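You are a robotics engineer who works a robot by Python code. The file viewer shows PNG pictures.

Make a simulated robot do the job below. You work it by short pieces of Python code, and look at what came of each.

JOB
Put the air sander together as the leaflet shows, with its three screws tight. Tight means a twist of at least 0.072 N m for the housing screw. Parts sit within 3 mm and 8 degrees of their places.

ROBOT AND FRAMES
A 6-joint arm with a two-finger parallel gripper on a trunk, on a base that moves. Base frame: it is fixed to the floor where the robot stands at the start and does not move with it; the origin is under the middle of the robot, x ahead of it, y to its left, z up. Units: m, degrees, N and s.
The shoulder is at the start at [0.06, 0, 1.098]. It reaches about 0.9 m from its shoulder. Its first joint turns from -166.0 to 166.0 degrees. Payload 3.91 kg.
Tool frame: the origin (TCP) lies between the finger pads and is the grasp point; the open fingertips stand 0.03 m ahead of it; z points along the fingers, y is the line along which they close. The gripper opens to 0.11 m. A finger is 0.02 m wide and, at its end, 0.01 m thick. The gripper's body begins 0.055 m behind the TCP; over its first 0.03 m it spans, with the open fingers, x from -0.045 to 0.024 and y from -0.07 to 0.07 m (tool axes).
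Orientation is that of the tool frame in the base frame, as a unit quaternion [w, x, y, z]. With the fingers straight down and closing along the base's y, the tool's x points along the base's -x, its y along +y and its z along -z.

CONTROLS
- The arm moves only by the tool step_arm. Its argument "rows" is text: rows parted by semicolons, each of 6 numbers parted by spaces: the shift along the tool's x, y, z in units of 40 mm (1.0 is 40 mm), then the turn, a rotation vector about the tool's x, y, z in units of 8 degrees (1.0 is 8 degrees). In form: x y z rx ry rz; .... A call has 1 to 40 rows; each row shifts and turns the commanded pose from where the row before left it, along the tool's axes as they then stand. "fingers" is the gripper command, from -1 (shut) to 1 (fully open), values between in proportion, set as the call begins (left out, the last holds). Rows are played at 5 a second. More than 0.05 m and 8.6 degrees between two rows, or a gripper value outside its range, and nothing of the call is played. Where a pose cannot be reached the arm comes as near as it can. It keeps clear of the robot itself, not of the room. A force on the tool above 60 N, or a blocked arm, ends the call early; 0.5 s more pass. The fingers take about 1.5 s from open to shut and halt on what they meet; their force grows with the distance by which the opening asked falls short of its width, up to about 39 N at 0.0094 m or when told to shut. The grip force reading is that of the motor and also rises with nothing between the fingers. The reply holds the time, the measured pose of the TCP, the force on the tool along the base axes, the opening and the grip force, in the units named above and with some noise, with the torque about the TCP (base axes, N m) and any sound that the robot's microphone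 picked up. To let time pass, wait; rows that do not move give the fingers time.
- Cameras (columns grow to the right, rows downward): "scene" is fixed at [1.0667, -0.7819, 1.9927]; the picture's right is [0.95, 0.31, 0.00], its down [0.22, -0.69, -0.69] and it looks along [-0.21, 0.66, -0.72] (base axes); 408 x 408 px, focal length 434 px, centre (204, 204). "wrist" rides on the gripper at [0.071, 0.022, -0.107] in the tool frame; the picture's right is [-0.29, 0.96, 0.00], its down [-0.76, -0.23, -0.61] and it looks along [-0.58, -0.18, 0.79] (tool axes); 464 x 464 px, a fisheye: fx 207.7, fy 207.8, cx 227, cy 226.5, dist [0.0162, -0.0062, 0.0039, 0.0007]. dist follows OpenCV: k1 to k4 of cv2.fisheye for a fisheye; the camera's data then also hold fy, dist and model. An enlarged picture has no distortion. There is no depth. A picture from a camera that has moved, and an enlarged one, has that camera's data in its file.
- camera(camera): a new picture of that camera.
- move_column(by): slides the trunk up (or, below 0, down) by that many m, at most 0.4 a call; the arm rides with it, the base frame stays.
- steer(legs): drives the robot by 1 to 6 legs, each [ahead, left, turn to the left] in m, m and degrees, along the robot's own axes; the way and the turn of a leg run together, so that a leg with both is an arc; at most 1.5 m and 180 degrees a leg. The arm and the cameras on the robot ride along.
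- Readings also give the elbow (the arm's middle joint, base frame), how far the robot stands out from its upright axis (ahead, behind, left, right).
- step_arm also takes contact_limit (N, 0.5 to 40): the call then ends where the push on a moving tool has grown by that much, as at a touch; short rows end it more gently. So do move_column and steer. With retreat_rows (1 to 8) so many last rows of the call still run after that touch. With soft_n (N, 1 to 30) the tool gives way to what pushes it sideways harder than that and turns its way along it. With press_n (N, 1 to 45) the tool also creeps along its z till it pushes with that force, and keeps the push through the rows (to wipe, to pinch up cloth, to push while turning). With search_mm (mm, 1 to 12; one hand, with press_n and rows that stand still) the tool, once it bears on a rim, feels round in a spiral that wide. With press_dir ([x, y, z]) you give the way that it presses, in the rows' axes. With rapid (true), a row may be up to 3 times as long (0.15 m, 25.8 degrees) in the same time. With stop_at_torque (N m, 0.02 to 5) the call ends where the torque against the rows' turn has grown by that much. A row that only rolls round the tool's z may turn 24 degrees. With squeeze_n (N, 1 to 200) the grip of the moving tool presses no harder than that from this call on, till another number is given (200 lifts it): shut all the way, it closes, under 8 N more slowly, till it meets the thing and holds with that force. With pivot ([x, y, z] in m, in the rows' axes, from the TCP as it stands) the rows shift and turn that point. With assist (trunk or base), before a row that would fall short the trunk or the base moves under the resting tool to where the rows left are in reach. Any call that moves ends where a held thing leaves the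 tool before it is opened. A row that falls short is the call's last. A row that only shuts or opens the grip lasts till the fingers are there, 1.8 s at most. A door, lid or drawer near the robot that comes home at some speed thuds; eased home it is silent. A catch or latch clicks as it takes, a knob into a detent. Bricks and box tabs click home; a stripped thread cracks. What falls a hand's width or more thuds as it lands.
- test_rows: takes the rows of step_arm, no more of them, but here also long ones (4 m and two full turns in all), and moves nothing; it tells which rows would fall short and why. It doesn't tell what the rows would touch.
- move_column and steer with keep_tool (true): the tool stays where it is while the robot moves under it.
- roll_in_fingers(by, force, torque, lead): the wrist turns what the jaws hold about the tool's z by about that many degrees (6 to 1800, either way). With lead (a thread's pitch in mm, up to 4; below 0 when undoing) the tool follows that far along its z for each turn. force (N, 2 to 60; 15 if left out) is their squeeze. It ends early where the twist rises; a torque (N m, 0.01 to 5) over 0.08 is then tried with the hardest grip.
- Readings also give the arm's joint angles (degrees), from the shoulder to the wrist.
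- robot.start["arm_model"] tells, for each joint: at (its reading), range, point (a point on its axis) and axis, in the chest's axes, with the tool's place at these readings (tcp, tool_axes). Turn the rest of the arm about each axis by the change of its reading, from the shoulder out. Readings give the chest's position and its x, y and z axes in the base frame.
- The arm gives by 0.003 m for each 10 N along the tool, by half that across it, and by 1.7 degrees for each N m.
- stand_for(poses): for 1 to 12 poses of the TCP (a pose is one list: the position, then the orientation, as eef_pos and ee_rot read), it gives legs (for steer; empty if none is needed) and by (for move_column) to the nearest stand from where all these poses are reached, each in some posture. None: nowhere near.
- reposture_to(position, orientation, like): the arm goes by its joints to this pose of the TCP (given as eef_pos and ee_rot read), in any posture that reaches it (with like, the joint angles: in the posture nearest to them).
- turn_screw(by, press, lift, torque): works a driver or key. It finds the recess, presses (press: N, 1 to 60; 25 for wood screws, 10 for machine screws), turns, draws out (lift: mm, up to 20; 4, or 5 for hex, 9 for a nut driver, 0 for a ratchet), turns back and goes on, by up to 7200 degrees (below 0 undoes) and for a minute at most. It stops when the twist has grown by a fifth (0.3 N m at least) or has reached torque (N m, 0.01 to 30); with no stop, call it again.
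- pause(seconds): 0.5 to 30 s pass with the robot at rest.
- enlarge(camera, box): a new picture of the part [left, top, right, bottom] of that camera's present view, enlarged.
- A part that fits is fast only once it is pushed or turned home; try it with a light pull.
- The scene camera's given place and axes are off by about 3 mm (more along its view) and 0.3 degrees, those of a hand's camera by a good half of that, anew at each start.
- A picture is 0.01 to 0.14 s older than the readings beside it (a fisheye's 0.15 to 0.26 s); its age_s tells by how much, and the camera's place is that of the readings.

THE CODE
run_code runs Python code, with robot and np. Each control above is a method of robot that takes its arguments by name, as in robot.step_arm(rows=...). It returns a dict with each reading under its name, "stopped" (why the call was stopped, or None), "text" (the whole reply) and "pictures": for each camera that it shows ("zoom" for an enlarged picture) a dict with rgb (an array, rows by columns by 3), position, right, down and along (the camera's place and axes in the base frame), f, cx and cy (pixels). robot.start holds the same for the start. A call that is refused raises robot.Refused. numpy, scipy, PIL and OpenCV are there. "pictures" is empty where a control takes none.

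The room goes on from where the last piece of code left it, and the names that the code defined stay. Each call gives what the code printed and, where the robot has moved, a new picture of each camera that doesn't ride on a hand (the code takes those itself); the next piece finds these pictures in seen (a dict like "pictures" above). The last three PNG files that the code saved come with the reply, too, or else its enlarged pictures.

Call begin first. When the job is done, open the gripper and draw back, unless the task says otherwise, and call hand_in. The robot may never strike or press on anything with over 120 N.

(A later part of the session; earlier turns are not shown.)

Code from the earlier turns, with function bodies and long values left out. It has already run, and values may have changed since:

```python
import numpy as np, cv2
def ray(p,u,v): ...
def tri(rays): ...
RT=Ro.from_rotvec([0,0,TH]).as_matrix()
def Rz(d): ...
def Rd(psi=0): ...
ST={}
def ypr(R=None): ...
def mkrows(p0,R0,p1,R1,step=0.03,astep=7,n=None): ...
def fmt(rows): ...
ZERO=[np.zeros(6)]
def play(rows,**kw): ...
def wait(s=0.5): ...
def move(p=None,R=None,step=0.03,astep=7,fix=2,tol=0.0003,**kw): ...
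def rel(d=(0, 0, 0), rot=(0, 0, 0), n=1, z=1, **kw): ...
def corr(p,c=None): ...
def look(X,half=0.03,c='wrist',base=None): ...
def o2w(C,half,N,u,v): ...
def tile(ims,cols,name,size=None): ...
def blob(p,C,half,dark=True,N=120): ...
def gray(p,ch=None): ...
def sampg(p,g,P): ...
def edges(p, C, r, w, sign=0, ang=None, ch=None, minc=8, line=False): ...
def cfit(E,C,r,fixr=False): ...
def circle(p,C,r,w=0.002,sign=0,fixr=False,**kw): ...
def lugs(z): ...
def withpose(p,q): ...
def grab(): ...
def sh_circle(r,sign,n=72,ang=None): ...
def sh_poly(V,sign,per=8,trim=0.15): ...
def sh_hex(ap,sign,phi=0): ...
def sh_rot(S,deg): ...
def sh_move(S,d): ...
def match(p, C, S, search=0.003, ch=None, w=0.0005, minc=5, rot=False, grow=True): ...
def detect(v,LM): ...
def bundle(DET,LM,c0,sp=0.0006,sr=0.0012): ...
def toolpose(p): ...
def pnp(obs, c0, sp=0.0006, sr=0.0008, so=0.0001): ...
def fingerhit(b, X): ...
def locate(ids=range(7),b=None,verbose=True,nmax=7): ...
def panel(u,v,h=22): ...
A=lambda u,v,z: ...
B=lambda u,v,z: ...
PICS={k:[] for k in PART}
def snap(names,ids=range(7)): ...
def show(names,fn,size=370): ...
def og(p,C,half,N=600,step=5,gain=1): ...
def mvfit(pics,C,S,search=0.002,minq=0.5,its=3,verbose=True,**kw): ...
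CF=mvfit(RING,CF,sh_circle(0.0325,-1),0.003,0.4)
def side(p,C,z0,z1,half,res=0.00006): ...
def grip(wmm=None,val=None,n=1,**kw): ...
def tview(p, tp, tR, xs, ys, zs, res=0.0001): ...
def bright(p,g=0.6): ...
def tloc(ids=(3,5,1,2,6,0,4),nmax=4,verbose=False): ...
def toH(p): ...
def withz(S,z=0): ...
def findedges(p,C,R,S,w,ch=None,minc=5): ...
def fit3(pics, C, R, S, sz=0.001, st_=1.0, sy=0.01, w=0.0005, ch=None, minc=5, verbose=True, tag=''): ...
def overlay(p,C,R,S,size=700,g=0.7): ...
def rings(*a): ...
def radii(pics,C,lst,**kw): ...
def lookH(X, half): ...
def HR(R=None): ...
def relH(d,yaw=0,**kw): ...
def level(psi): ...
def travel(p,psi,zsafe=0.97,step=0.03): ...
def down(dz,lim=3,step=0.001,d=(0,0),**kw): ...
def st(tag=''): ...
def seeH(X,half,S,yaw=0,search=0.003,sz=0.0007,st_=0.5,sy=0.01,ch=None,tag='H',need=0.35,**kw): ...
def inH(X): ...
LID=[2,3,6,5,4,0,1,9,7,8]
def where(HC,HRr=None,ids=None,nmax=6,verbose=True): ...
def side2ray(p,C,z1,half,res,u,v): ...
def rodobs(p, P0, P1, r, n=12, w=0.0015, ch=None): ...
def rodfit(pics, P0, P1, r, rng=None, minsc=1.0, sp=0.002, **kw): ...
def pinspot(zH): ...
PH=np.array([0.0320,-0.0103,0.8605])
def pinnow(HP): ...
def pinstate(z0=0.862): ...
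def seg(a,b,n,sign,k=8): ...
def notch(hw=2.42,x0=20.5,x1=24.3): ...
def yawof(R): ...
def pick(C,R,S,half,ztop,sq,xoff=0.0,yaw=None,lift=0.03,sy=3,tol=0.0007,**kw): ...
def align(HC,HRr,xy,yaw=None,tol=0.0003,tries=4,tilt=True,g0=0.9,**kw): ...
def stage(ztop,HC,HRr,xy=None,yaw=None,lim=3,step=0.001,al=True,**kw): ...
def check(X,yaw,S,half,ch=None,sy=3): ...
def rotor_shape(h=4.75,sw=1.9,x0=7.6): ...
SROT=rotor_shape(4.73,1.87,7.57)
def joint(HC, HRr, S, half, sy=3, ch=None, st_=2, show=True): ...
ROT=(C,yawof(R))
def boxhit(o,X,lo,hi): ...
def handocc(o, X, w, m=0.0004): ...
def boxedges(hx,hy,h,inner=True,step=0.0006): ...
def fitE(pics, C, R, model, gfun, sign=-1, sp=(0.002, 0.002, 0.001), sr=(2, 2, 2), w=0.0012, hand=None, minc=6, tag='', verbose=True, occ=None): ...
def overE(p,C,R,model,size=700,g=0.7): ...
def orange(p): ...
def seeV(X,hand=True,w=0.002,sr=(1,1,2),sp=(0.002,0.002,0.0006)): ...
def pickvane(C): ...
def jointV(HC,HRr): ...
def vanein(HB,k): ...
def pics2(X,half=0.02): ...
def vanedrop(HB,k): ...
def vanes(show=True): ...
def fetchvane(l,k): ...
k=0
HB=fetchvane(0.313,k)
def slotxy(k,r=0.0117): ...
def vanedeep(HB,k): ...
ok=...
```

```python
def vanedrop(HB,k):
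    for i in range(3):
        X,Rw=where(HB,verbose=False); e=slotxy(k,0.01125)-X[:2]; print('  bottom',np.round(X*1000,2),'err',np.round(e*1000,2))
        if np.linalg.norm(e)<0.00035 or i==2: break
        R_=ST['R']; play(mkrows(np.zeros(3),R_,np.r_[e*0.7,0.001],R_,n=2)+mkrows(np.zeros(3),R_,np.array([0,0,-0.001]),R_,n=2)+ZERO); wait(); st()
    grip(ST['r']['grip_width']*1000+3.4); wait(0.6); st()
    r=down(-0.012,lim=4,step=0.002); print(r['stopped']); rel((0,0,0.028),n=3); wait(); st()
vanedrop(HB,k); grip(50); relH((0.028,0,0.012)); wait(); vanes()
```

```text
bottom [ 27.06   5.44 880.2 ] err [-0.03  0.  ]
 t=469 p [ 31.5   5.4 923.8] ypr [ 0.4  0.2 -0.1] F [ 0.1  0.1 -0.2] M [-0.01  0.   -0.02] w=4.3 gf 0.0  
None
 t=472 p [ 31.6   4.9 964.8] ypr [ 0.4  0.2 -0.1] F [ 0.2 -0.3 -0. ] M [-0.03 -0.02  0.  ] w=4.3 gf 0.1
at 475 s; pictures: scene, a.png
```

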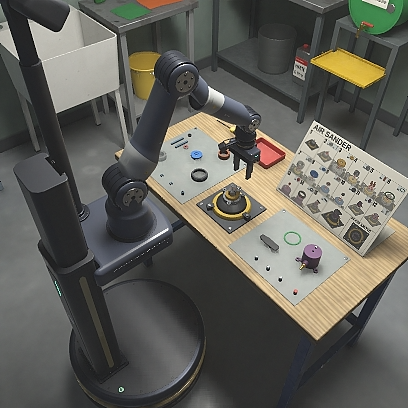

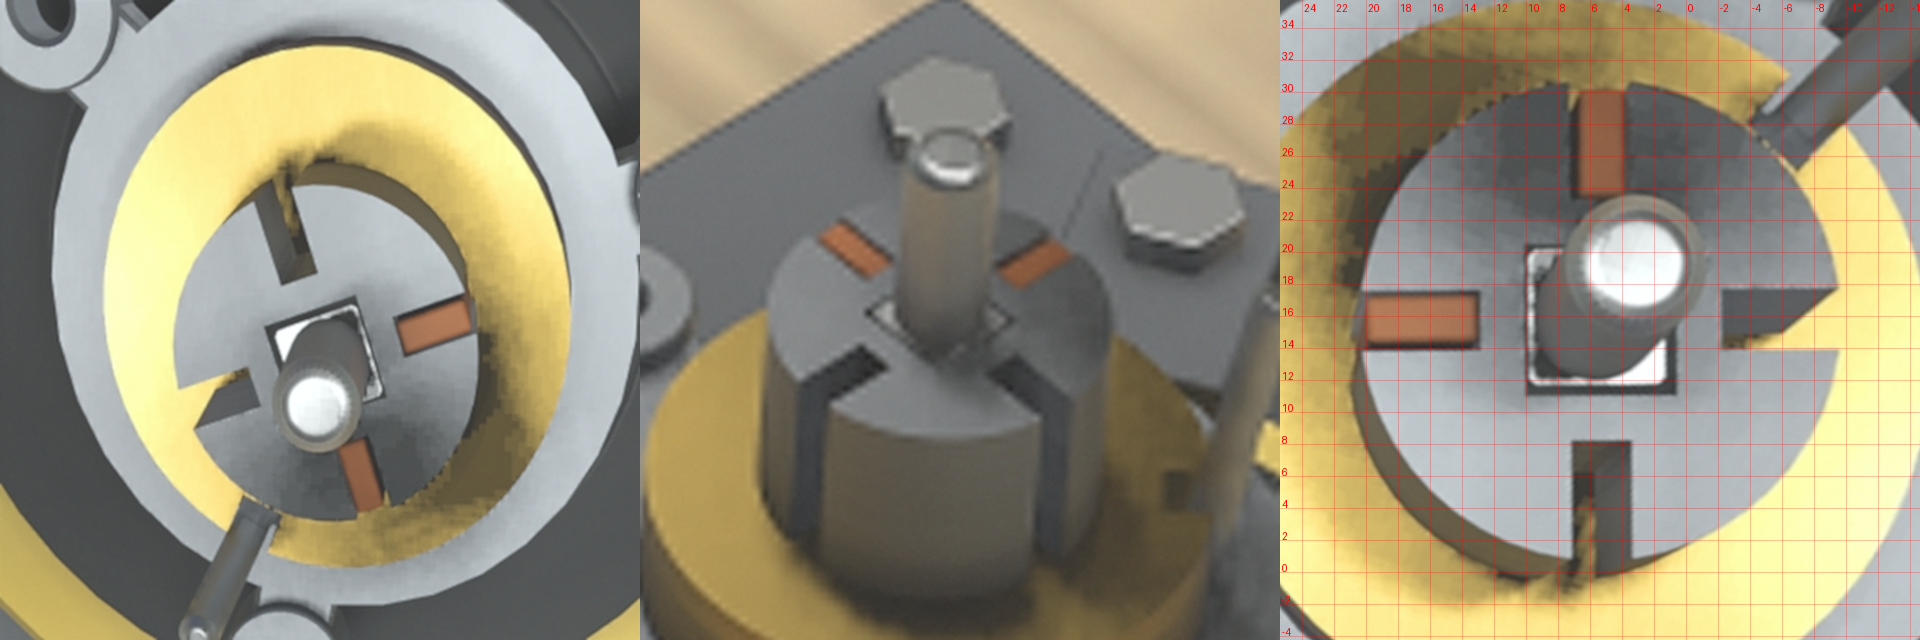

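```python
Xp=PH+[0.003,-0.003,0.02]
z=corr(look(Xp,0.028,base=ST['b']),ST['c']); s=look(Xp,0.04,'scene')
tile([bright(z,0.7)['rgb'],bright(s,0.7)['rgb']],2,'a.png',928)
```

```text
at 475 s; pictures: a.png
```

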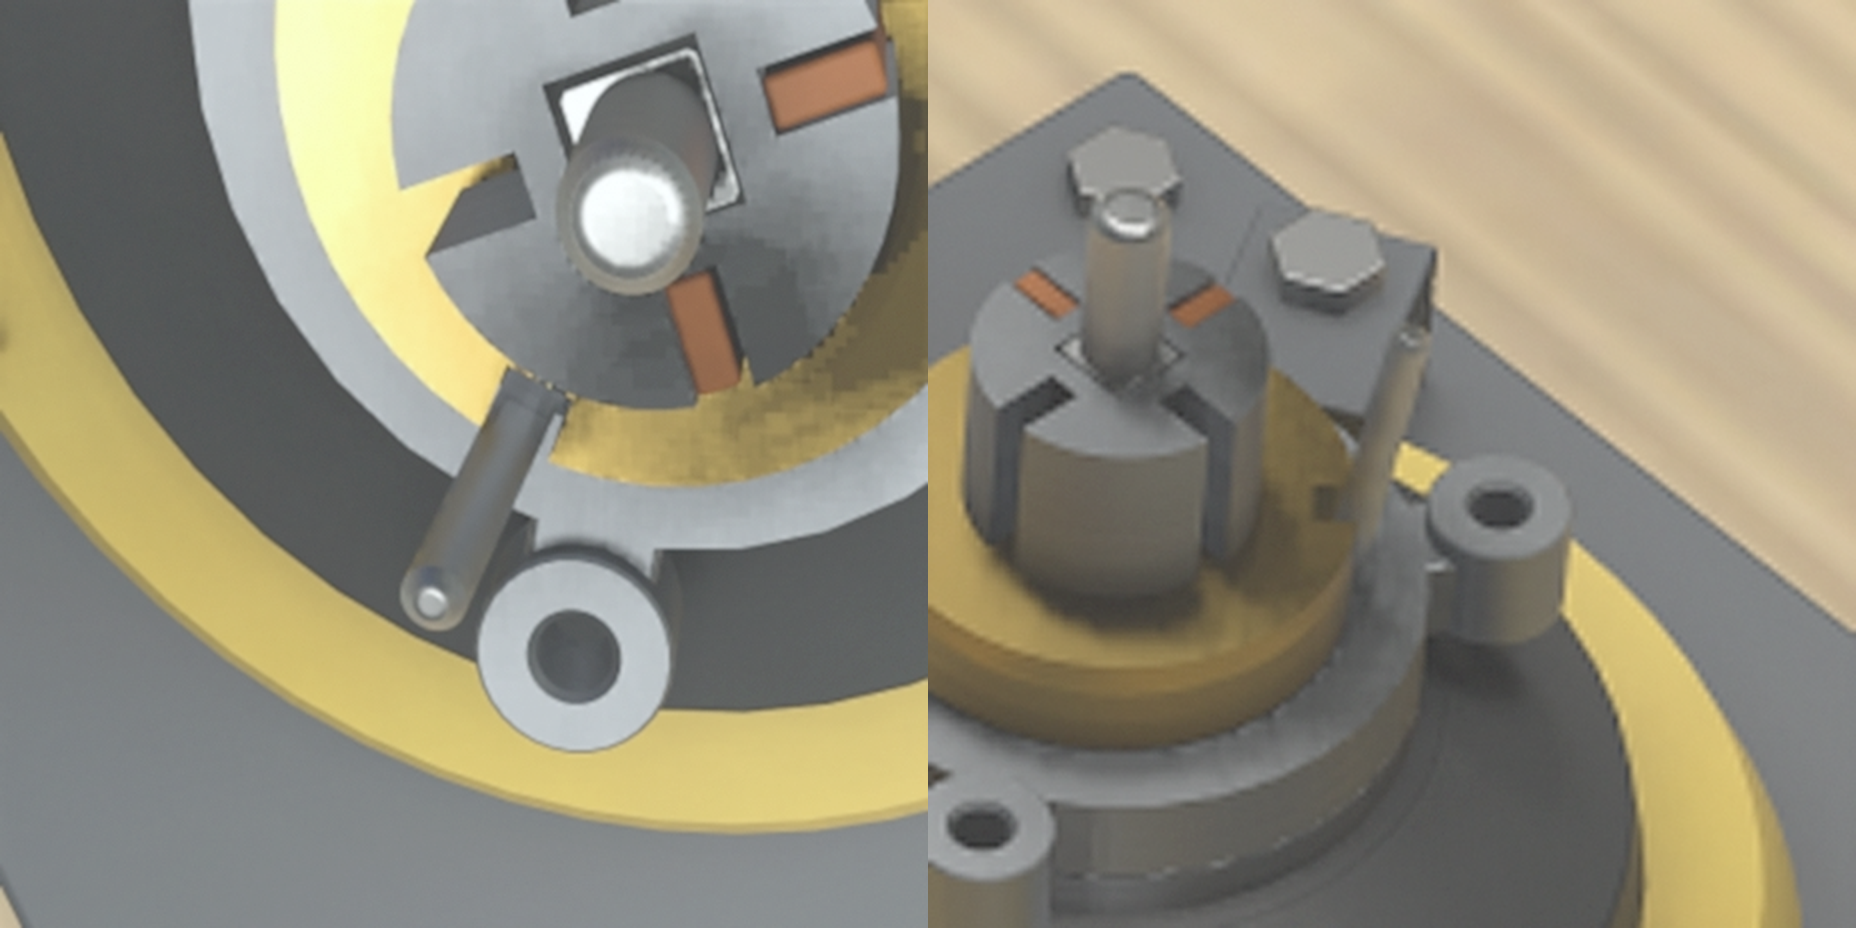

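```python
Xt,e=tri([ray(z,432/2,601/2),ray(s,(1411-928)*408/928,338*408/928)]); print(Xt*1000,e)
P0,P1=rodfit([z,s],np.r_[PH[:2]+[0.0003,-0.0003],0.8605],Xt,0.002,rng=[(0.3,0.9),(0.5,0.9)]); print(P0*1000,P1*1000)
d=P1-P0; print('lean',np.degrees(np.arctan2(np.hypot(d[0],d[1]),d[2])),'dir',np.degrees(np.arctan2(d[1],d[0])), 'bottom',(P1-d/np.linalg.norm(d)*0.048)*1000)
```

```text
[ 35.7183 -15.4187 897.5792] [5.725510390480702e-05, 5.725510390470997e-05]
  offs [0.18 0.16 0.14 0.14 0.12 0.1  0.14 0.12 0.16 0.14 0.14 0.06] sc 6.4
  offs [-0.38 -0.3   0.14 -0.28 -0.2  -0.04 -0.06 -0.12 -0.08 -0.08  0.    0.1 ] sc 6.7
[ 33.0432 -11.0971 860.3669] [ 35.6979 -15.2537 897.6025]
lean 7.545229834768147 dir -57.43472631680311 bottom [ 32.3054  -9.9419 850.0182]
at 475 s; pictures: none, as the robot has not moved
```

```python
def vanedrop(HB,k,wo=7.0):
    for i in range(3):
        X,Rw=where(HB,verbose=False); e=slotxy(k,0.01125)-X[:2]; print('  bottom',np.round(X*1000,2),'err',np.round(e*1000,2))
        if np.linalg.norm(e)<0.00035 or i==2: break
        R_=ST['R']; play(mkrows(np.zeros(3),R_,np.r_[e*0.7,0.001],R_,n=2)+mkrows(np.zeros(3),R_,np.array([0,0,-0.001]),R_,n=2)+ZERO); wait(); st()
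    grip(wo); wait(0.6); st()
    r=down(-0.012,lim=4,step=0.002); print(r['stopped']); rel((0,0,0.028),n=3); wait(); st()
k=-1; HB=fetchvane(0.3752,k)
```

```text
t=484 p [-84.2 379.4 866.3] ypr [90.  -0.2 -0.2] F [ 0.2 -0.   0.2] M [0.   0.01 0.01] w=14.1 gf 0.0  
vane C [ -5.27   1.56 -45.44] ypr [ 0.25 -0.    0.13] sd [0.25 0.08 0.56 0.14 0.23 0.5 ] inl 85 [89] bias -0.06
 t=486 p [-83.9 379.9 845.4] ypr [90.  -0.2 -0.2] F [ 0.2  0.  -0.3] M [-0.02  0.03  0.03] w=14.1 gf 0.1  
vane C [ -5.81  -0.33 -24.99] ypr [ 0.26 -0.05  0.15] sd [0.24 0.08 0.47 0.14 0.24 0.55] inl 82 [89] bias -0.05
 t=487 p [-85.3 380.1 845.3] ypr [89.9 -0.2 -0.2] F [0.1 0.2 2.1] M [-0.02 -0.04 -0.02] w=2.4 gf 12.6  
 t=490 p [-85.5 378.7 878.8] ypr [89.9 -0.1 -0.1] F [0.1 0.1 0.2] M [-0.01 -0.01  0.  ] w=2.4 gf 12.3  
vane C [ -6.35   0.01 -25.14] ypr [-0.08 -0.99  0.07] sd [0.29 0.11 0.48 0.26 0.6  0.76] inl 48 [51] bias -0.08
 t=502 p [ 16.6 -12.1 966.6] ypr [-90.   -0.2   0.1] F [-0.1  0.3  0.1] M [0.01 0.01 0.05] w=2.4 gf 13.4  
locate [2, 3, 6, 4, 0, 1] res mrad [0.02 0.03 0.04 0.01 0.1  0.05] tcp [ 14.85 -11.92 966.6 ] ypr [-89.92  -0.19   0.09]
joint C [ 15.    -5.9  941.58] ypr [-89.27  -0.17   0.62] sd [0.12 0.34 0.66 0.55 0.21 0.65] inl 53 [53, 0] bias 0.00
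in hand [ -5.98   0.07 -25.03] [ 0.65  0.53 -0.02] bottom [ -6.16   0.06 -44.53]
at 501 s; pictures: scene, a.png
```

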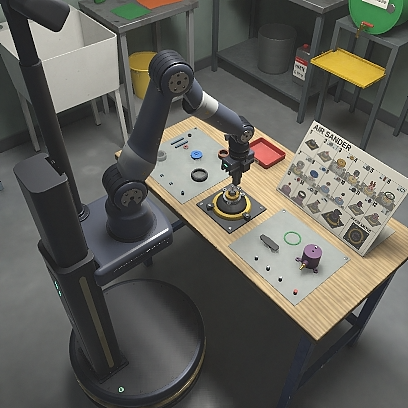

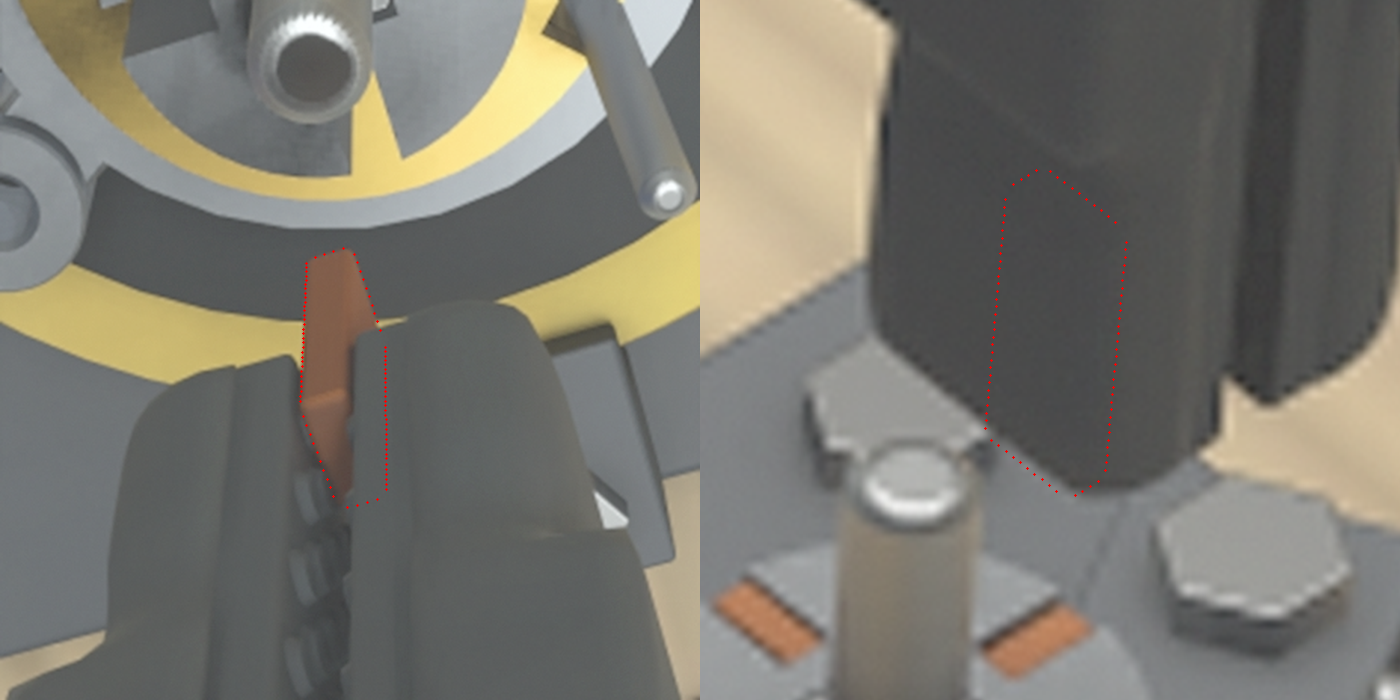

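```python
HB=np.array([-0.00625,0.0001,-0.0443])
ok=vanein(HB,k)
if ok: ok=vanedeep(HB,k)
print(ok)
if ok: vanedrop(HB,k,6.8); grip(50); relH((0.028,0,0.012)); wait(); vanes()
else: _=pics2(np.r_[slotxy(k),0.892],0.024)
```

```text
part [ 15.09  -5.6  922.31] ypr [-89.92  -0.2    0.09] err [ 0.74 -0.7 ]
  part [ 16.29  -5.63 921.36] ypr [-89.92  -0.21   0.09] err [-0.46 -0.67]
 t=508 p [ 16.6 -12.  939.7] ypr [-89.8  -0.2   0.1] F [-0.1 -0.  -0.1] M [-0.   -0.01 -0.01] w=2.4 gf 12.4  
  part [ 16.6   -5.91 894.97] ypr [-89.93  -0.17   0.11] err [-0.77 -0.39]
  part [ 15.74  -5.86 894.92] ypr [-89.93  -0.2    0.11] err [ 0.09 -0.44]
  part [ 15.57  -6.23 894.48] ypr [-89.92  -0.22   0.1 ] err [ 0.26 -0.07]
 t=514 p [ 16.2 -13.  934. ] ypr [-90.   -0.2   0.2] F [ 0.2  0.1 -0.2] M [ 0.01 -0.01  0.01] w=2.4 gf 12.5  
  bottom [ 15.83  -6.05 888.32] err [ 0.   -0.25]
  bottom [ 15.83  -6.05 888.32]
 t=518 p [ 16.  -13.4 924.4] ypr [-90.1  -0.1   0.1] F [0.2 0.1 0.4] M [-0.03 -0.02  0.  ] w=2.4 gf 12.9  
  bottom [ 15.63  -6.39 880.06]
True
  bottom [ 15.63  -6.39 880.06] err [0.2  0.54]
 t=519 p [ 16.  -11.8 924.8] ypr [-90.   -0.2   0.1] F [ 0.6 -0.6  0.1] M [-0.   -0.01 -0.01] w=2.4 gf 12.9  
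  bottom [ 16.19  -5.52 880.16] err [-0.36 -0.33]
 t=521 p [ 15.3 -13.  925.8] ypr [-90.   -0.2   0.1] F [0.4 0.3 0.2] M [-0.01 -0.01  0.  ] w=2.4 gf 13.1  
  bottom [ 15.39  -6.02 880.23] err [0.44 0.17]
 t=522 p [ 15.8 -12.3 924. ] ypr [-90.   -0.1   0. ] F [-0.2 -0.2  0.2] M [ 0.01  0.03 -0.01] w=10.1 gf 0.0  
None
 t=525 p [ 14.9 -11.2 964.7] ypr [-90.1   0.   -0. ] F [-0.  -0.2 -0.1] M [-0.03  0.01 -0.01] w=8.0 gf 0.1
at 528 s; pictures: scene, a.png
```

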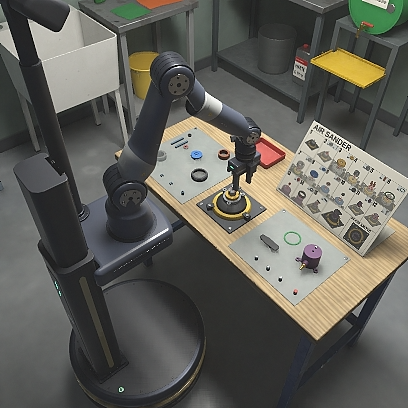

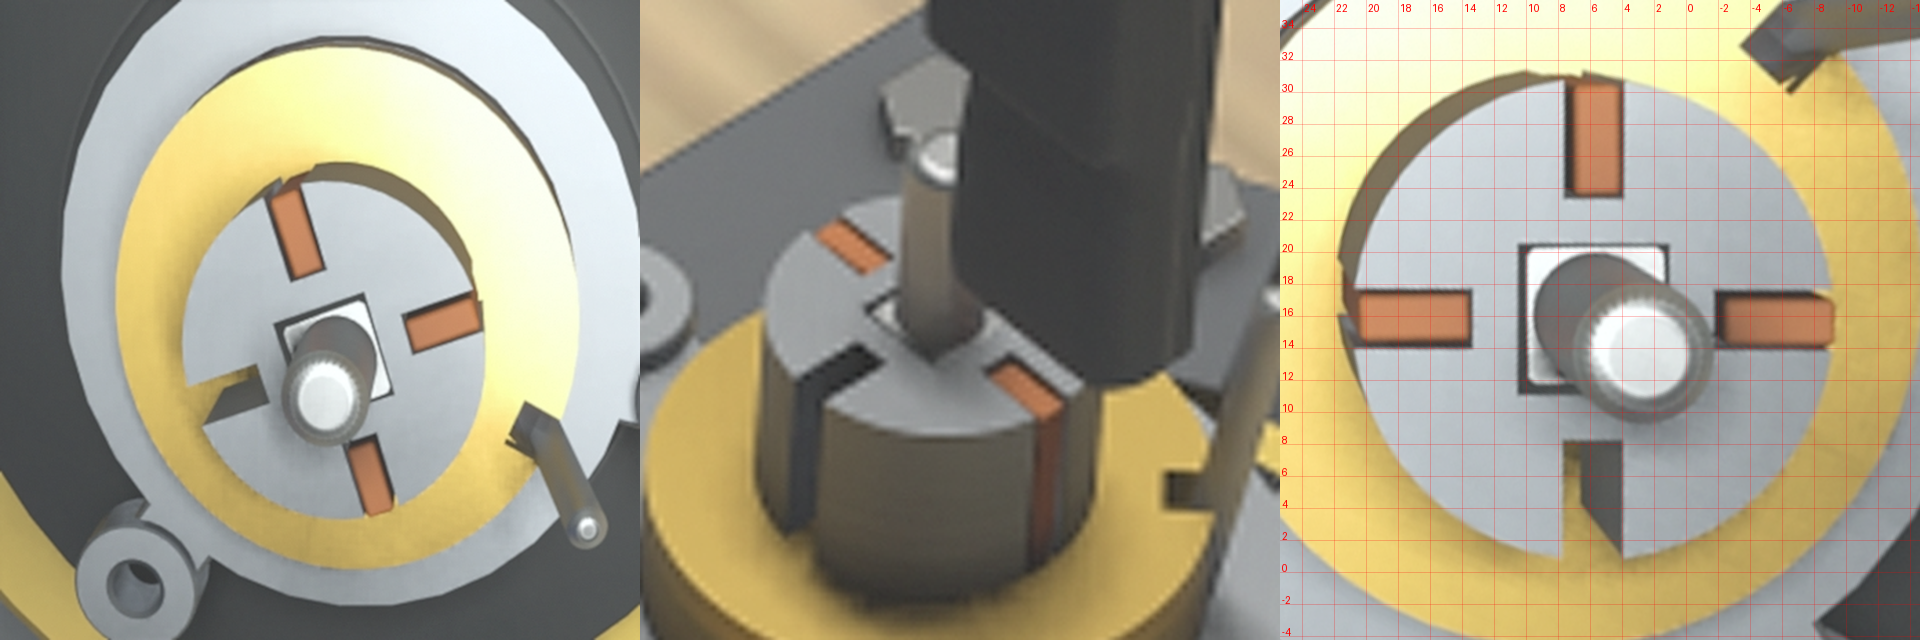

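```python
z=corr(look(ROT[0],0.026,base=ST['b']),ST['c'])
C,R=fit3([z],ROT[0],Rz(0.22),SROT,sz=0.0001,st_=0.3,sy=3,w=0.0007); ROT=(C,yawof(R))
rows=mkrows(ST['p'],ST['R'],np.array([-0.001,0.0058,0.967]),Rd(-179.8),n=4)+mkrows(np.zeros(3),Rd(-179.8),np.array([0,0,-0.043]),Rd(-179.8),n=1)
print(robot.test_rows(rows=fmt(rows))['text']); print(ST['r']['joint angles'])
```

```text
C [ 15.79   5.85 892.09] yaw,pitch,roll [-0.26 -0.04  0.11] sd [0.01 0.01 0.08 0.24 0.24 0.06] inl 157/184 bias -0.00
every row is in reach
[16.4, 31.7, 0.0, 98.8, 0.0, 49.5, 73.3]
at 528 s; pictures: scene, 1797_zoom.png
```

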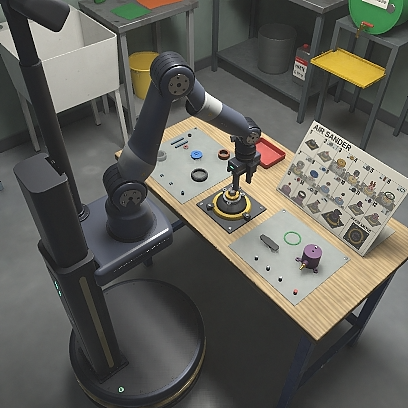

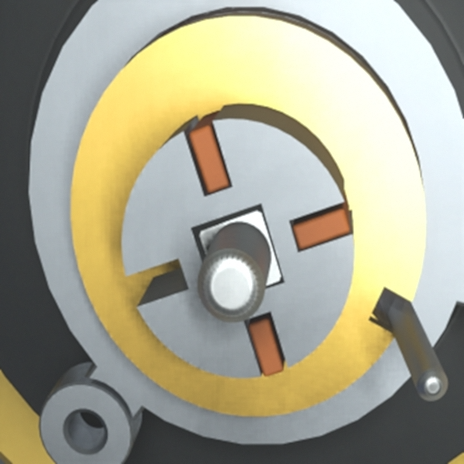

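```python
def psinow():
    j=ST['r']['joint angles']; g=-(j[0]+j[6])+(ST['r']['robot x, y, heading'][2]-57.8); y=ypr()[0]
    return y+360*round((g-y)/360)
def travel(p,psi,zsafe=0.97,step=0.03):
    p=np.array(p,float)
    if ST['p'][2]<zsafe-0.002:
        r=rel((0,0,zsafe-ST['p'][2]),n=int(np.ceil((zsafe-ST['p'][2])/0.02)),z=0)
        if r['stopped']: raise RuntimeError(r['stopped'])
    y0=psinow(); pm=np.array([p[0],p[1],max(zsafe,p[2])])
    if abs(psi-y0)>150:
        r=move((ST['p']+pm)/2,Rd((psi+y0)/2),fix=0,step=step)
        if r['stopped']: raise RuntimeError(r['stopped'])
    r=move(pm,Rd(psi),fix=0,step=step)
    if r['stopped']: raise RuntimeError(r['stopped'])
    wait()
    if np.linalg.norm(ST['p']-pm)>0.006: st(); raise RuntimeError('fell short')
    return rel(p-ST['p'],level(psi),n=max(1,int(np.ceil((pm[2]-p[2])/0.02))))
def fetchvane(l,k):
    grip(14)
    if psinow()<-60: travel([-0.03,0.1,0.975],0,zsafe=0.975)
    travel([-0.085,l+0.0053,0.866],90,zsafe=0.965); wait(); st()
    C,R=seeV(inH([-0.085,l,0.821]),sr=(0.3,0.3,2),w=0.0028)
    HC,HRr=pickvane(C)
    psi=ROT[1]+90*k
    if psi<-60: travel([0.0,0.02,0.975],-60,zsafe=0.975)
    travel(np.r_[slotxy(k),0.967]-Rz(psi)@[HC[0],HC[1],0],psi,zsafe=0.975); wait(); st()
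    HC,HRr=jointV(HC,np.eye(3)); HB=HC-HRr[:,2]*0.0195
    return HB
k=-2; HB=fetchvane(0.437,k); print(ST['r']['joint angles'])
```

```text
t=540 p [-85.2 441.2 866.1] ypr [90.2 -0.1  0. ] F [-0.1 -0.1  0.1] M [-0.01 -0.03 -0.01] w=14.5 gf 0.0  
vane C [ -7.24   0.53 -45.4 ] ypr [ 0.56 -0.08  0.09] sd [0.25 0.08 0.56 0.13 0.23 0.51] inl 89 [90] bias -0.07
 t=542 p [-85.8 440.4 847.8] ypr [90.2 -0.1  0. ] F [0.1 0.3 0.3] M [ 0.03 -0.01 -0.04] w=14.5 gf 0.1  
vane C [ -5.21  -0.51 -26.22] ypr [ 0.57 -0.04  0.07] sd [0.24 0.08 0.47 0.13 0.23 0.52] inl 89 [90] bias -0.07
vane C [ -5.25  -0.49 -26.23] ypr [ 0.53 -0.03 -0.  ] sd [0.24 0.08 0.47 0.13 0.24 0.53] inl 90 [90] bias -0.07
vane C [ -5.68   0.23 -25.59] ypr [ 0.41 -0.05  0.02] sd [0.24 0.08 0.47 0.13 0.24 0.52] inl 90 [90] bias -0.08
 t=546 p [-84.9 439.8 846.4] ypr [90.2 -0.  -0.1] F [ 0.4 -0.3  0.1] M [0.01 0.03 0.02] w=2.2 gf 13.3  
 t=550 p [-84.2 440.5 882.4] ypr [90.2 -0.  -0.1] F [ 0.5  0.3 -0.1] M [-0.   -0.01 -0.02] w=2.2 gf 13.2  
vane C [ -5.9    0.26 -25.68] ypr [ 0.15 -1.33 -0.68] sd [0.28 0.1  0.48 0.21 0.58 0.74] inl 49 [50] bias -0.07
 t=564 p [ -2.7   6.9 967. ] ypr [179.6   0.1  -0.2] F [-0.1  0.3 -0.3] M [ 0.02  0.   -0.01] w=2.2 gf 13.1  
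locate [2, 3, 5, 4, 0, 1] res mrad [0.06 0.09 0.04 0.05 0.07 0.02] tcp [ -3.85   8.59 966.16] ypr [179.53   0.12  -0.22]
joint C [  1.98   8.17 940.47] ypr [179.5    1.05   0.39] sd [0.35 0.13 0.66 0.23 0.59 0.7 ] inl 52 [53, 0] bias -0.02
in hand [ -5.88   0.28 -25.69] [-0.03 -0.93 -0.6 ] bottom [ -5.57   0.07 -45.18]
[9.9, 29.6, 0.0, 104.9, -0.3, 45.5, 170.6]
at 564 s; pictures: scene, a.png
```

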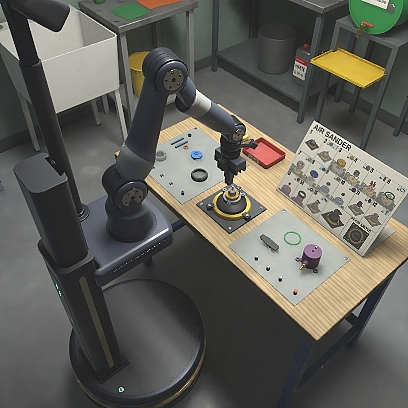

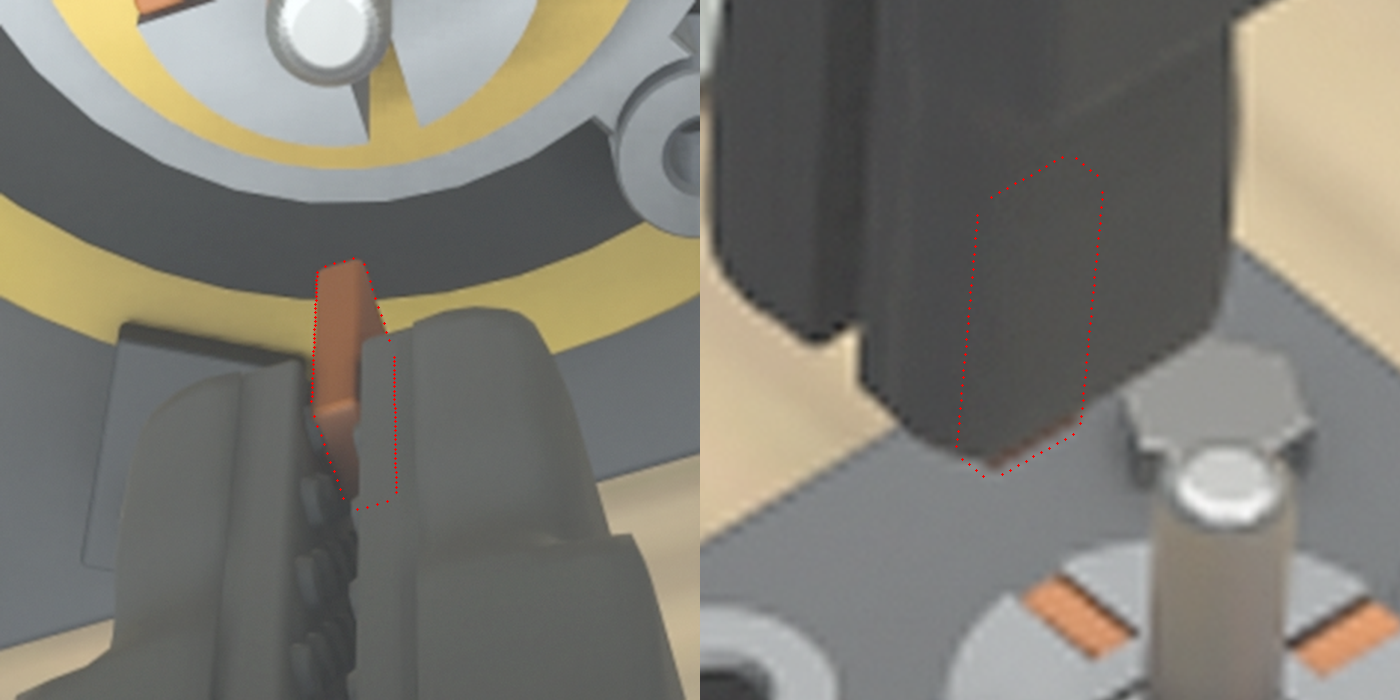

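```python
HB=np.array([-0.0058,0.00013,-0.0447])
ok=vanein(HB,k)
if ok: ok=vanedeep(HB,k)
print(ok)
if ok: vanedrop(HB,k,7.5); grip(50); relH((0.028,0,0.012),20); wait(); vanes()
else: _=pics2(np.r_[slotxy(k),0.892],0.024)
```

```text
part [  1.85   8.24 921.45] ypr [179.53   0.12  -0.22] err [ 2.24 -2.33]
  part [  3.58   6.24 921.69] ypr [179.53   0.12  -0.27] err [ 0.51 -0.34]
 t=570 p [  0.    4.9 940. ] ypr [179.6   0.1  -0.2] F [0.2 0.1 0.2] M [-0.01  0.02  0.01] w=2.2 gf 13.0  
  part [  3.83   5.72 894.93] ypr [179.53   0.14  -0.23] err [0.26 0.19]
  part [  4.08   5.63 894.5 ] ypr [179.53   0.12  -0.21] err [0.01 0.27]
stopped in row 9: th t=575 p [  0.3   5.3 936.1] ypr [179.6   0.1  -0.2] F [0.3 0.  0. ] M [ 0.01 -0.02  0.01] w=2.2 gf 13.6  
  bottom [  4.19   5.96 890.72] err [-0.09 -0.06]
False
at 575 s; pictures: scene, a.png
```

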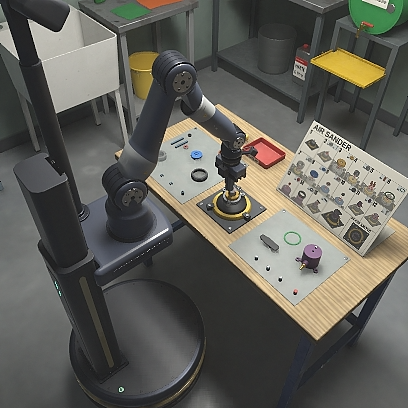

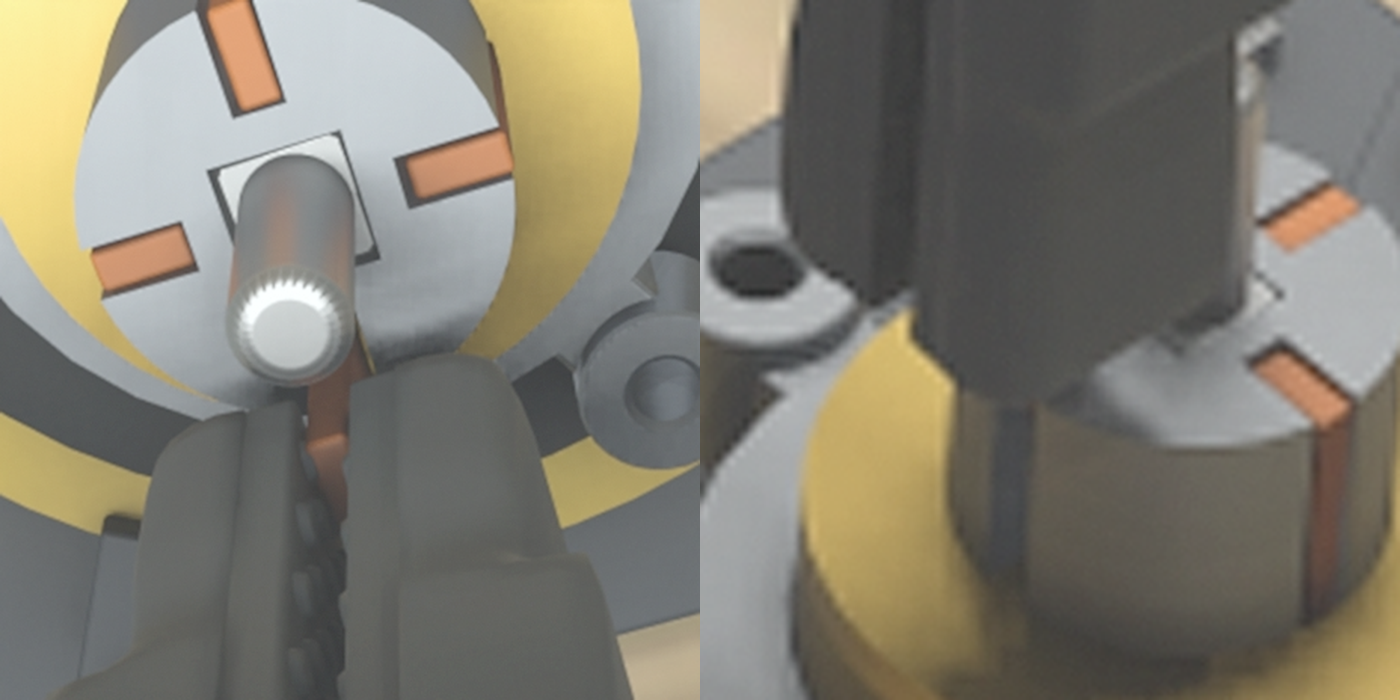

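```python
ok=vanedeep(HB,k); print(ok)
if ok: vanedrop(HB,k,7.5); grip(50); relH((0.028,0,0.012),20,n=3); wait(); vanes()
else: _=pics2(np.r_[slotxy(k),0.892],0.024)
```

```text
bottom [  4.19   5.96 890.72]
 t=579 p [ -1.4   6.6 924.4] ypr [179.6   0.1  -0.4] F [ 0.1 -0.   0.1] M [-0.   -0.01  0.  ] w=2.2 gf 13.3  
  bottom [  4.13   5.88 879.87]
True
  bottom [  4.13   5.88 879.87] err [0.41 0.02]
 t=580 p [ -0.1   6.8 925.2] ypr [179.6   0.1  -0.2] F [ 0.2 -0.1  0.4] M [ 0.02  0.   -0.02] w=2.2 gf 13.3  
  bottom [  4.47   6.23 879.6 ] err [ 0.07 -0.33]
 t=582 p [  0.5   4.5 924.5] ypr [179.4  -0.2   0.1] F [ 0.2  0.1 -0. ] M [ 0.01 -0.01  0.01] w=8.4 gf 0.1  
None
 t=585 p [ -0.1   4.7 963.7] ypr [179.4  -0.2   0.1] F [-0.2 -0.1  0.3] M [ 0.04 -0.   -0.01] w=8.4 gf 0.1
at 587 s; pictures: scene, a.png
```

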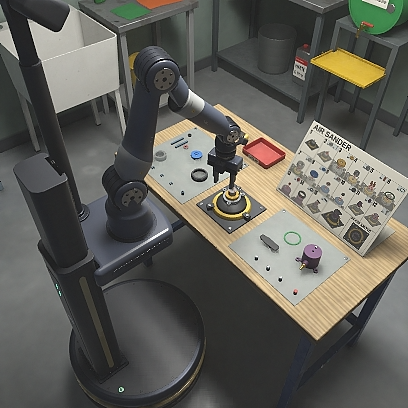

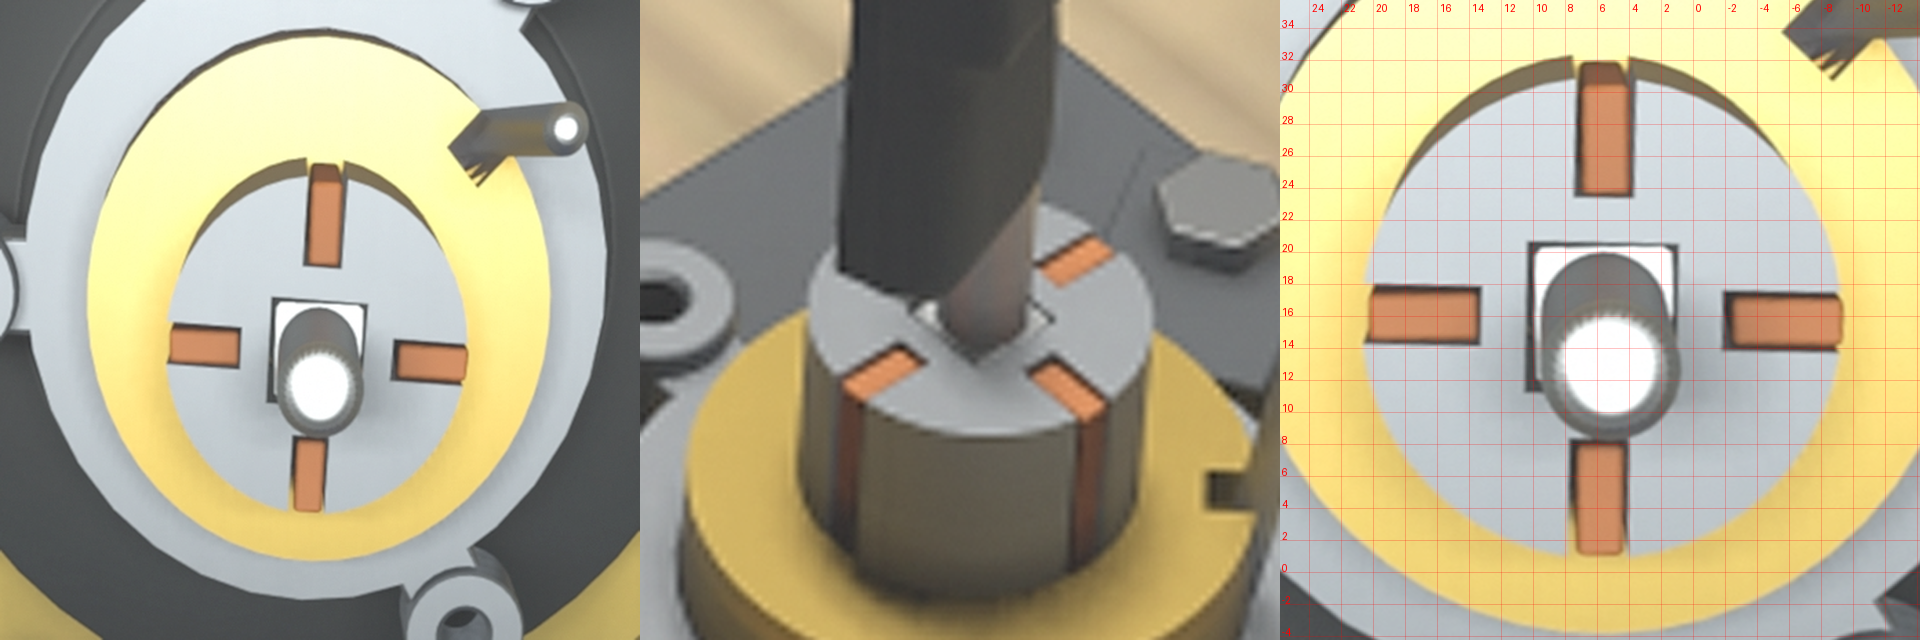

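```python
ER=Rz(-44.8)@[1,0,0]
travel(np.r_[CF[:2],0.965]+ER*0.046,-44.8,zsafe=0.975); grip(3); wait(); st()
def pinfit(P1g,rng=((0.35,0.9),(0.55,0.9)),w=0.002):
    tloc(LID,6); Xp=PH+[0.001,-0.001,0.025]; z=corr(look(Xp,0.024,base=ST['b']),ST['c']); s=look(Xp,0.04,'scene')
    P0,P1=rodfit([z,s],np.r_[PH[:2]+[0.0003,-0.0002],0.8605],P1g,0.002,rng=rng,w=w,sp=0.001)
    pol=lambda P:(round(np.hypot(*(P-CF)[:2])*1000,2),round(float(np.degrees(np.arctan2(P[1]-CF[1],P[0]-CF[0]))),1))
    print('pin',np.round(P0*1000,2),np.round(P1*1000,2),pol(P0),pol(P1),'tcp',pol(ST['tp']),round(ST['tp'][2]*1000,1))
    tile([bright(z,0.7)['rgb'],bright(s,0.7)['rgb'][82:326,82:326]],2,'a.png',700); return P0,P1
P0,P1=pinfit(np.array([0.0357,-0.01525,0.8976]))
e=np.r_[CF[:2],0.92]+ER*0.045-ST['tp']
r=down(-e[2],lim=2.5,step=0.002,d=e[:2]); print(r['stopped']); wait(); st()
P0,P1=pinfit(P1)
```

```text
t=596 p [ 49.  -25.4 965.8] ypr [-44.6  -0.2  -0. ] F [-0.3 -0.1 -0.1] M [-0.    0.02  0.01] w=7.6 gf 0.0  
  offs [-1.52 -0.02 -0.04 -0.04 -0.22 -0.14 -0.16 -0.16 -0.16 -0.18 -0.22 -0.22] sc 5.7
  offs [-0.66 -0.78 -0.52 -0.6  -0.7   0.12 -0.34 -0.52 -0.5  -0.62 -0.6  -0.14] sc 5.0
pin [ 32.75 -11.17 860.37] [ 35.69 -15.84 897.53] (np.float64(23.68), -45.1) (np.float64(29.07), -47.5) tcp (np.float64(46.11), -44.4) 964.2
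None
 t=602 p [ 48.2 -24.8 921.1] ypr [-44.5  -0.1  -0.1] F [ 0.3 -0.2 -0.2] M [-0.02 -0.    0.01] w=2.0 gf 0.1  
  offs [0.36 0.32 0.32 0.3  0.32 0.34 0.32 0.34 0.36 0.34 0.28 0.36] sc 8.1
  offs [-0.38 -0.48 -0.3  -0.28 -0.4   0.36 -0.06 -0.1   0.22  0.48  0.    0.  ] sc 4.1
pin [ 33.01 -11.27 860.32] [ 35.9  -15.5  897.56] (np.float64(23.92), -44.8) (np.float64(28.97), -46.7) tcp (np.float64(44.41), -44.5) 920.6
at 602 s; pictures: scene, a.png
```

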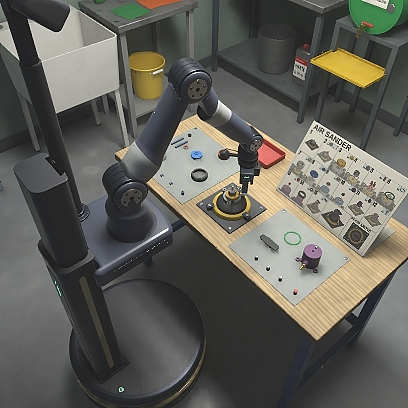

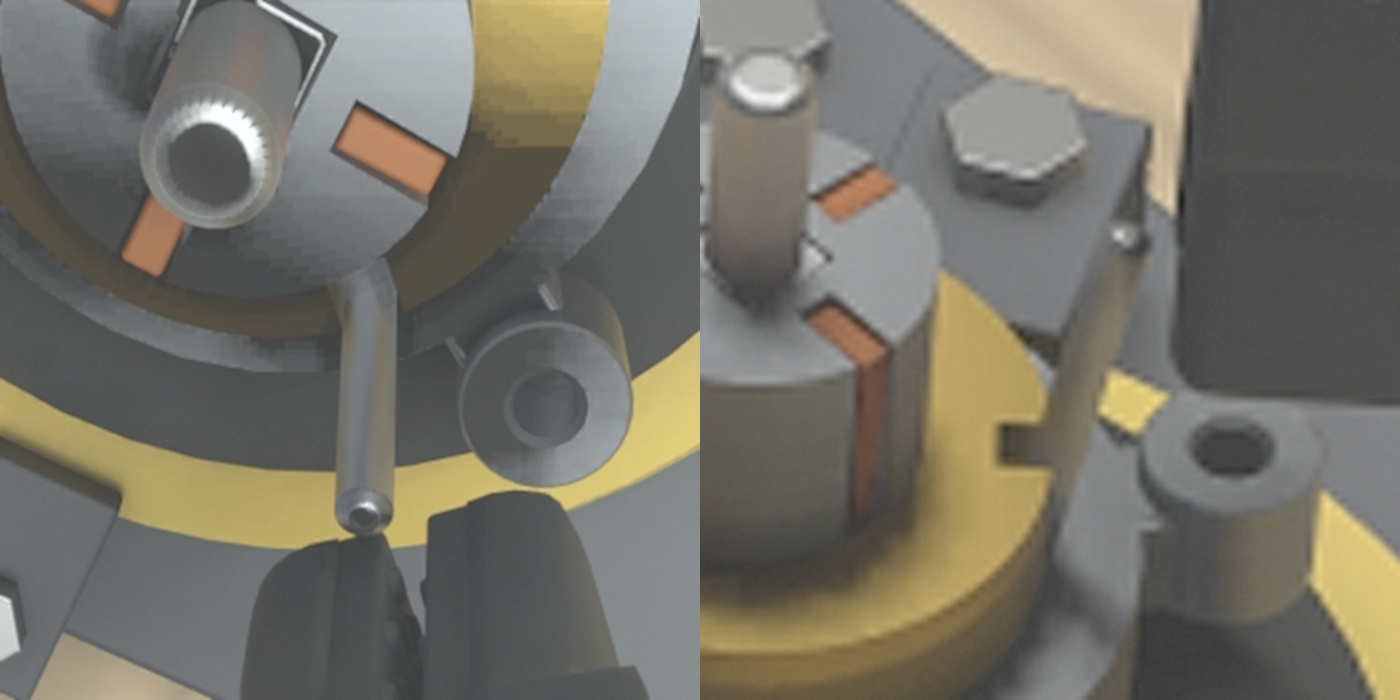

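```python
def slide(d,lim=2,step=0.0005):
    n=int(min(39,max(1,np.ceil(np.linalg.norm(d)/step))))
    r=play(mkrows(np.zeros(3),ST['R'],np.array(d,float),ST['R'],n=n)+ZERO,contact_limit=lim); s=r['stopped']; wait(); st((s or '')[:20]); return s
slide(-ER*0.0082)
P0,P1=pinfit(np.r_[CF[:2],0.898]+ER*0.0245,w=0.003)
```

```text
t=606 p [ 41.1 -20.2 921. ] ypr [-44.5  -0.1  -0.1] F [ 0.1 -0.2  0.3] M [ 0.02 -0.01  0.01] w=2.0 gf 0.2  
  offs [-0.44  0.16  0.16  0.12  0.12  0.1   0.12  0.1   0.08  0.   -0.2  -0.2 ] sc 6.0
  offs [1.06 1.3  1.14 1.28 1.44 1.44 1.44 1.48 1.58 1.6  1.68 1.86] sc 7.0
pin [ 32.56 -10.17 860.5 ] [ 32.45  -9.95 898.08] (np.float64(22.83), -43.6) (np.float64(22.61), -43.4) tcp (np.float64(35.35), -43.8) 920.5
at 606 s; pictures: scene, a.png
```

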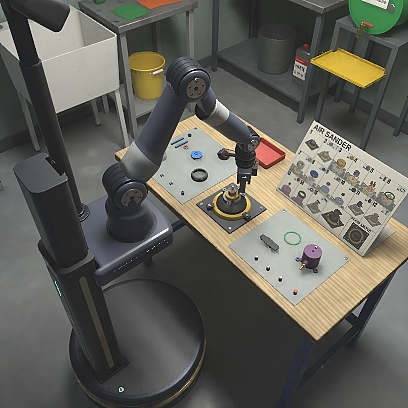

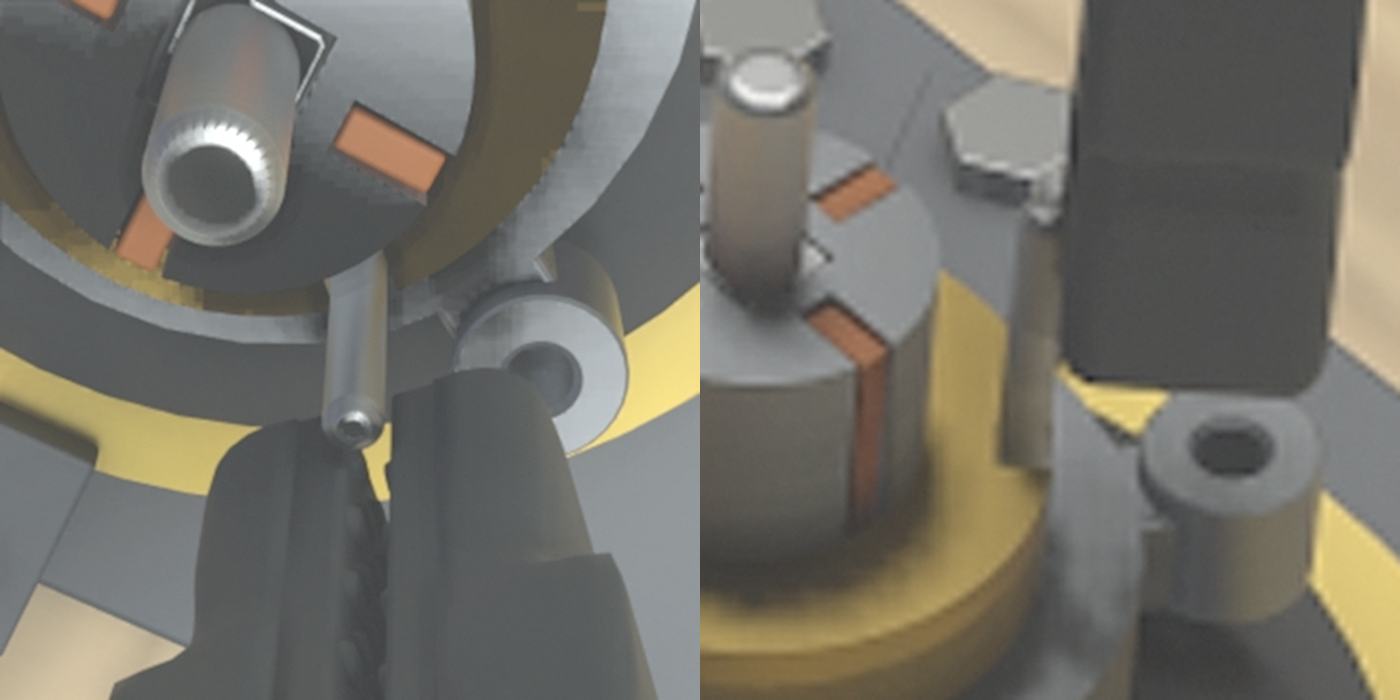

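```python
slide(ER*0.006,lim=4,step=0.001); rel((0,0,0.045),n=4); wait(); grip(76); wait()
P0,P1=pinfit(np.r_[CF[:2],0.898]+ER*0.0227)
GREEN=(-0.5,1,-0.5)
Cg=np.array([0.0812,-0.2466,0.8035])
tile([og(p,Cg,0.034,640) for p in PICS['oring']],2,'b.png')
```

```text
t=608 p [ 46.9 -22.6 920.6] ypr [-44.5  -0.1  -0.1] F [0.2 0.2 0.1] M [ 0.    0.   -0.01] w=2.0 gf 0.0  
  offs [0.5  0.54 0.32 0.38 0.4  0.42 0.44 0.48 0.5  0.42 0.52 0.54] sc 13.8
  offs [ 0.1  -0.18  0.18  0.02  0.04  0.   -0.18 -1.08 -1.5  -1.62 -1.78 -1.82] sc 6.6
pin [ 31.39  -7.56 860.49] [ 33.48 -12.29 898.01] (np.float64(20.22), -40.6) (np.float64(24.98), -45.7) tcp (np.float64(41.26), -44.1) 965.8
at 611 s; pictures: scene, a.png, b.png
```

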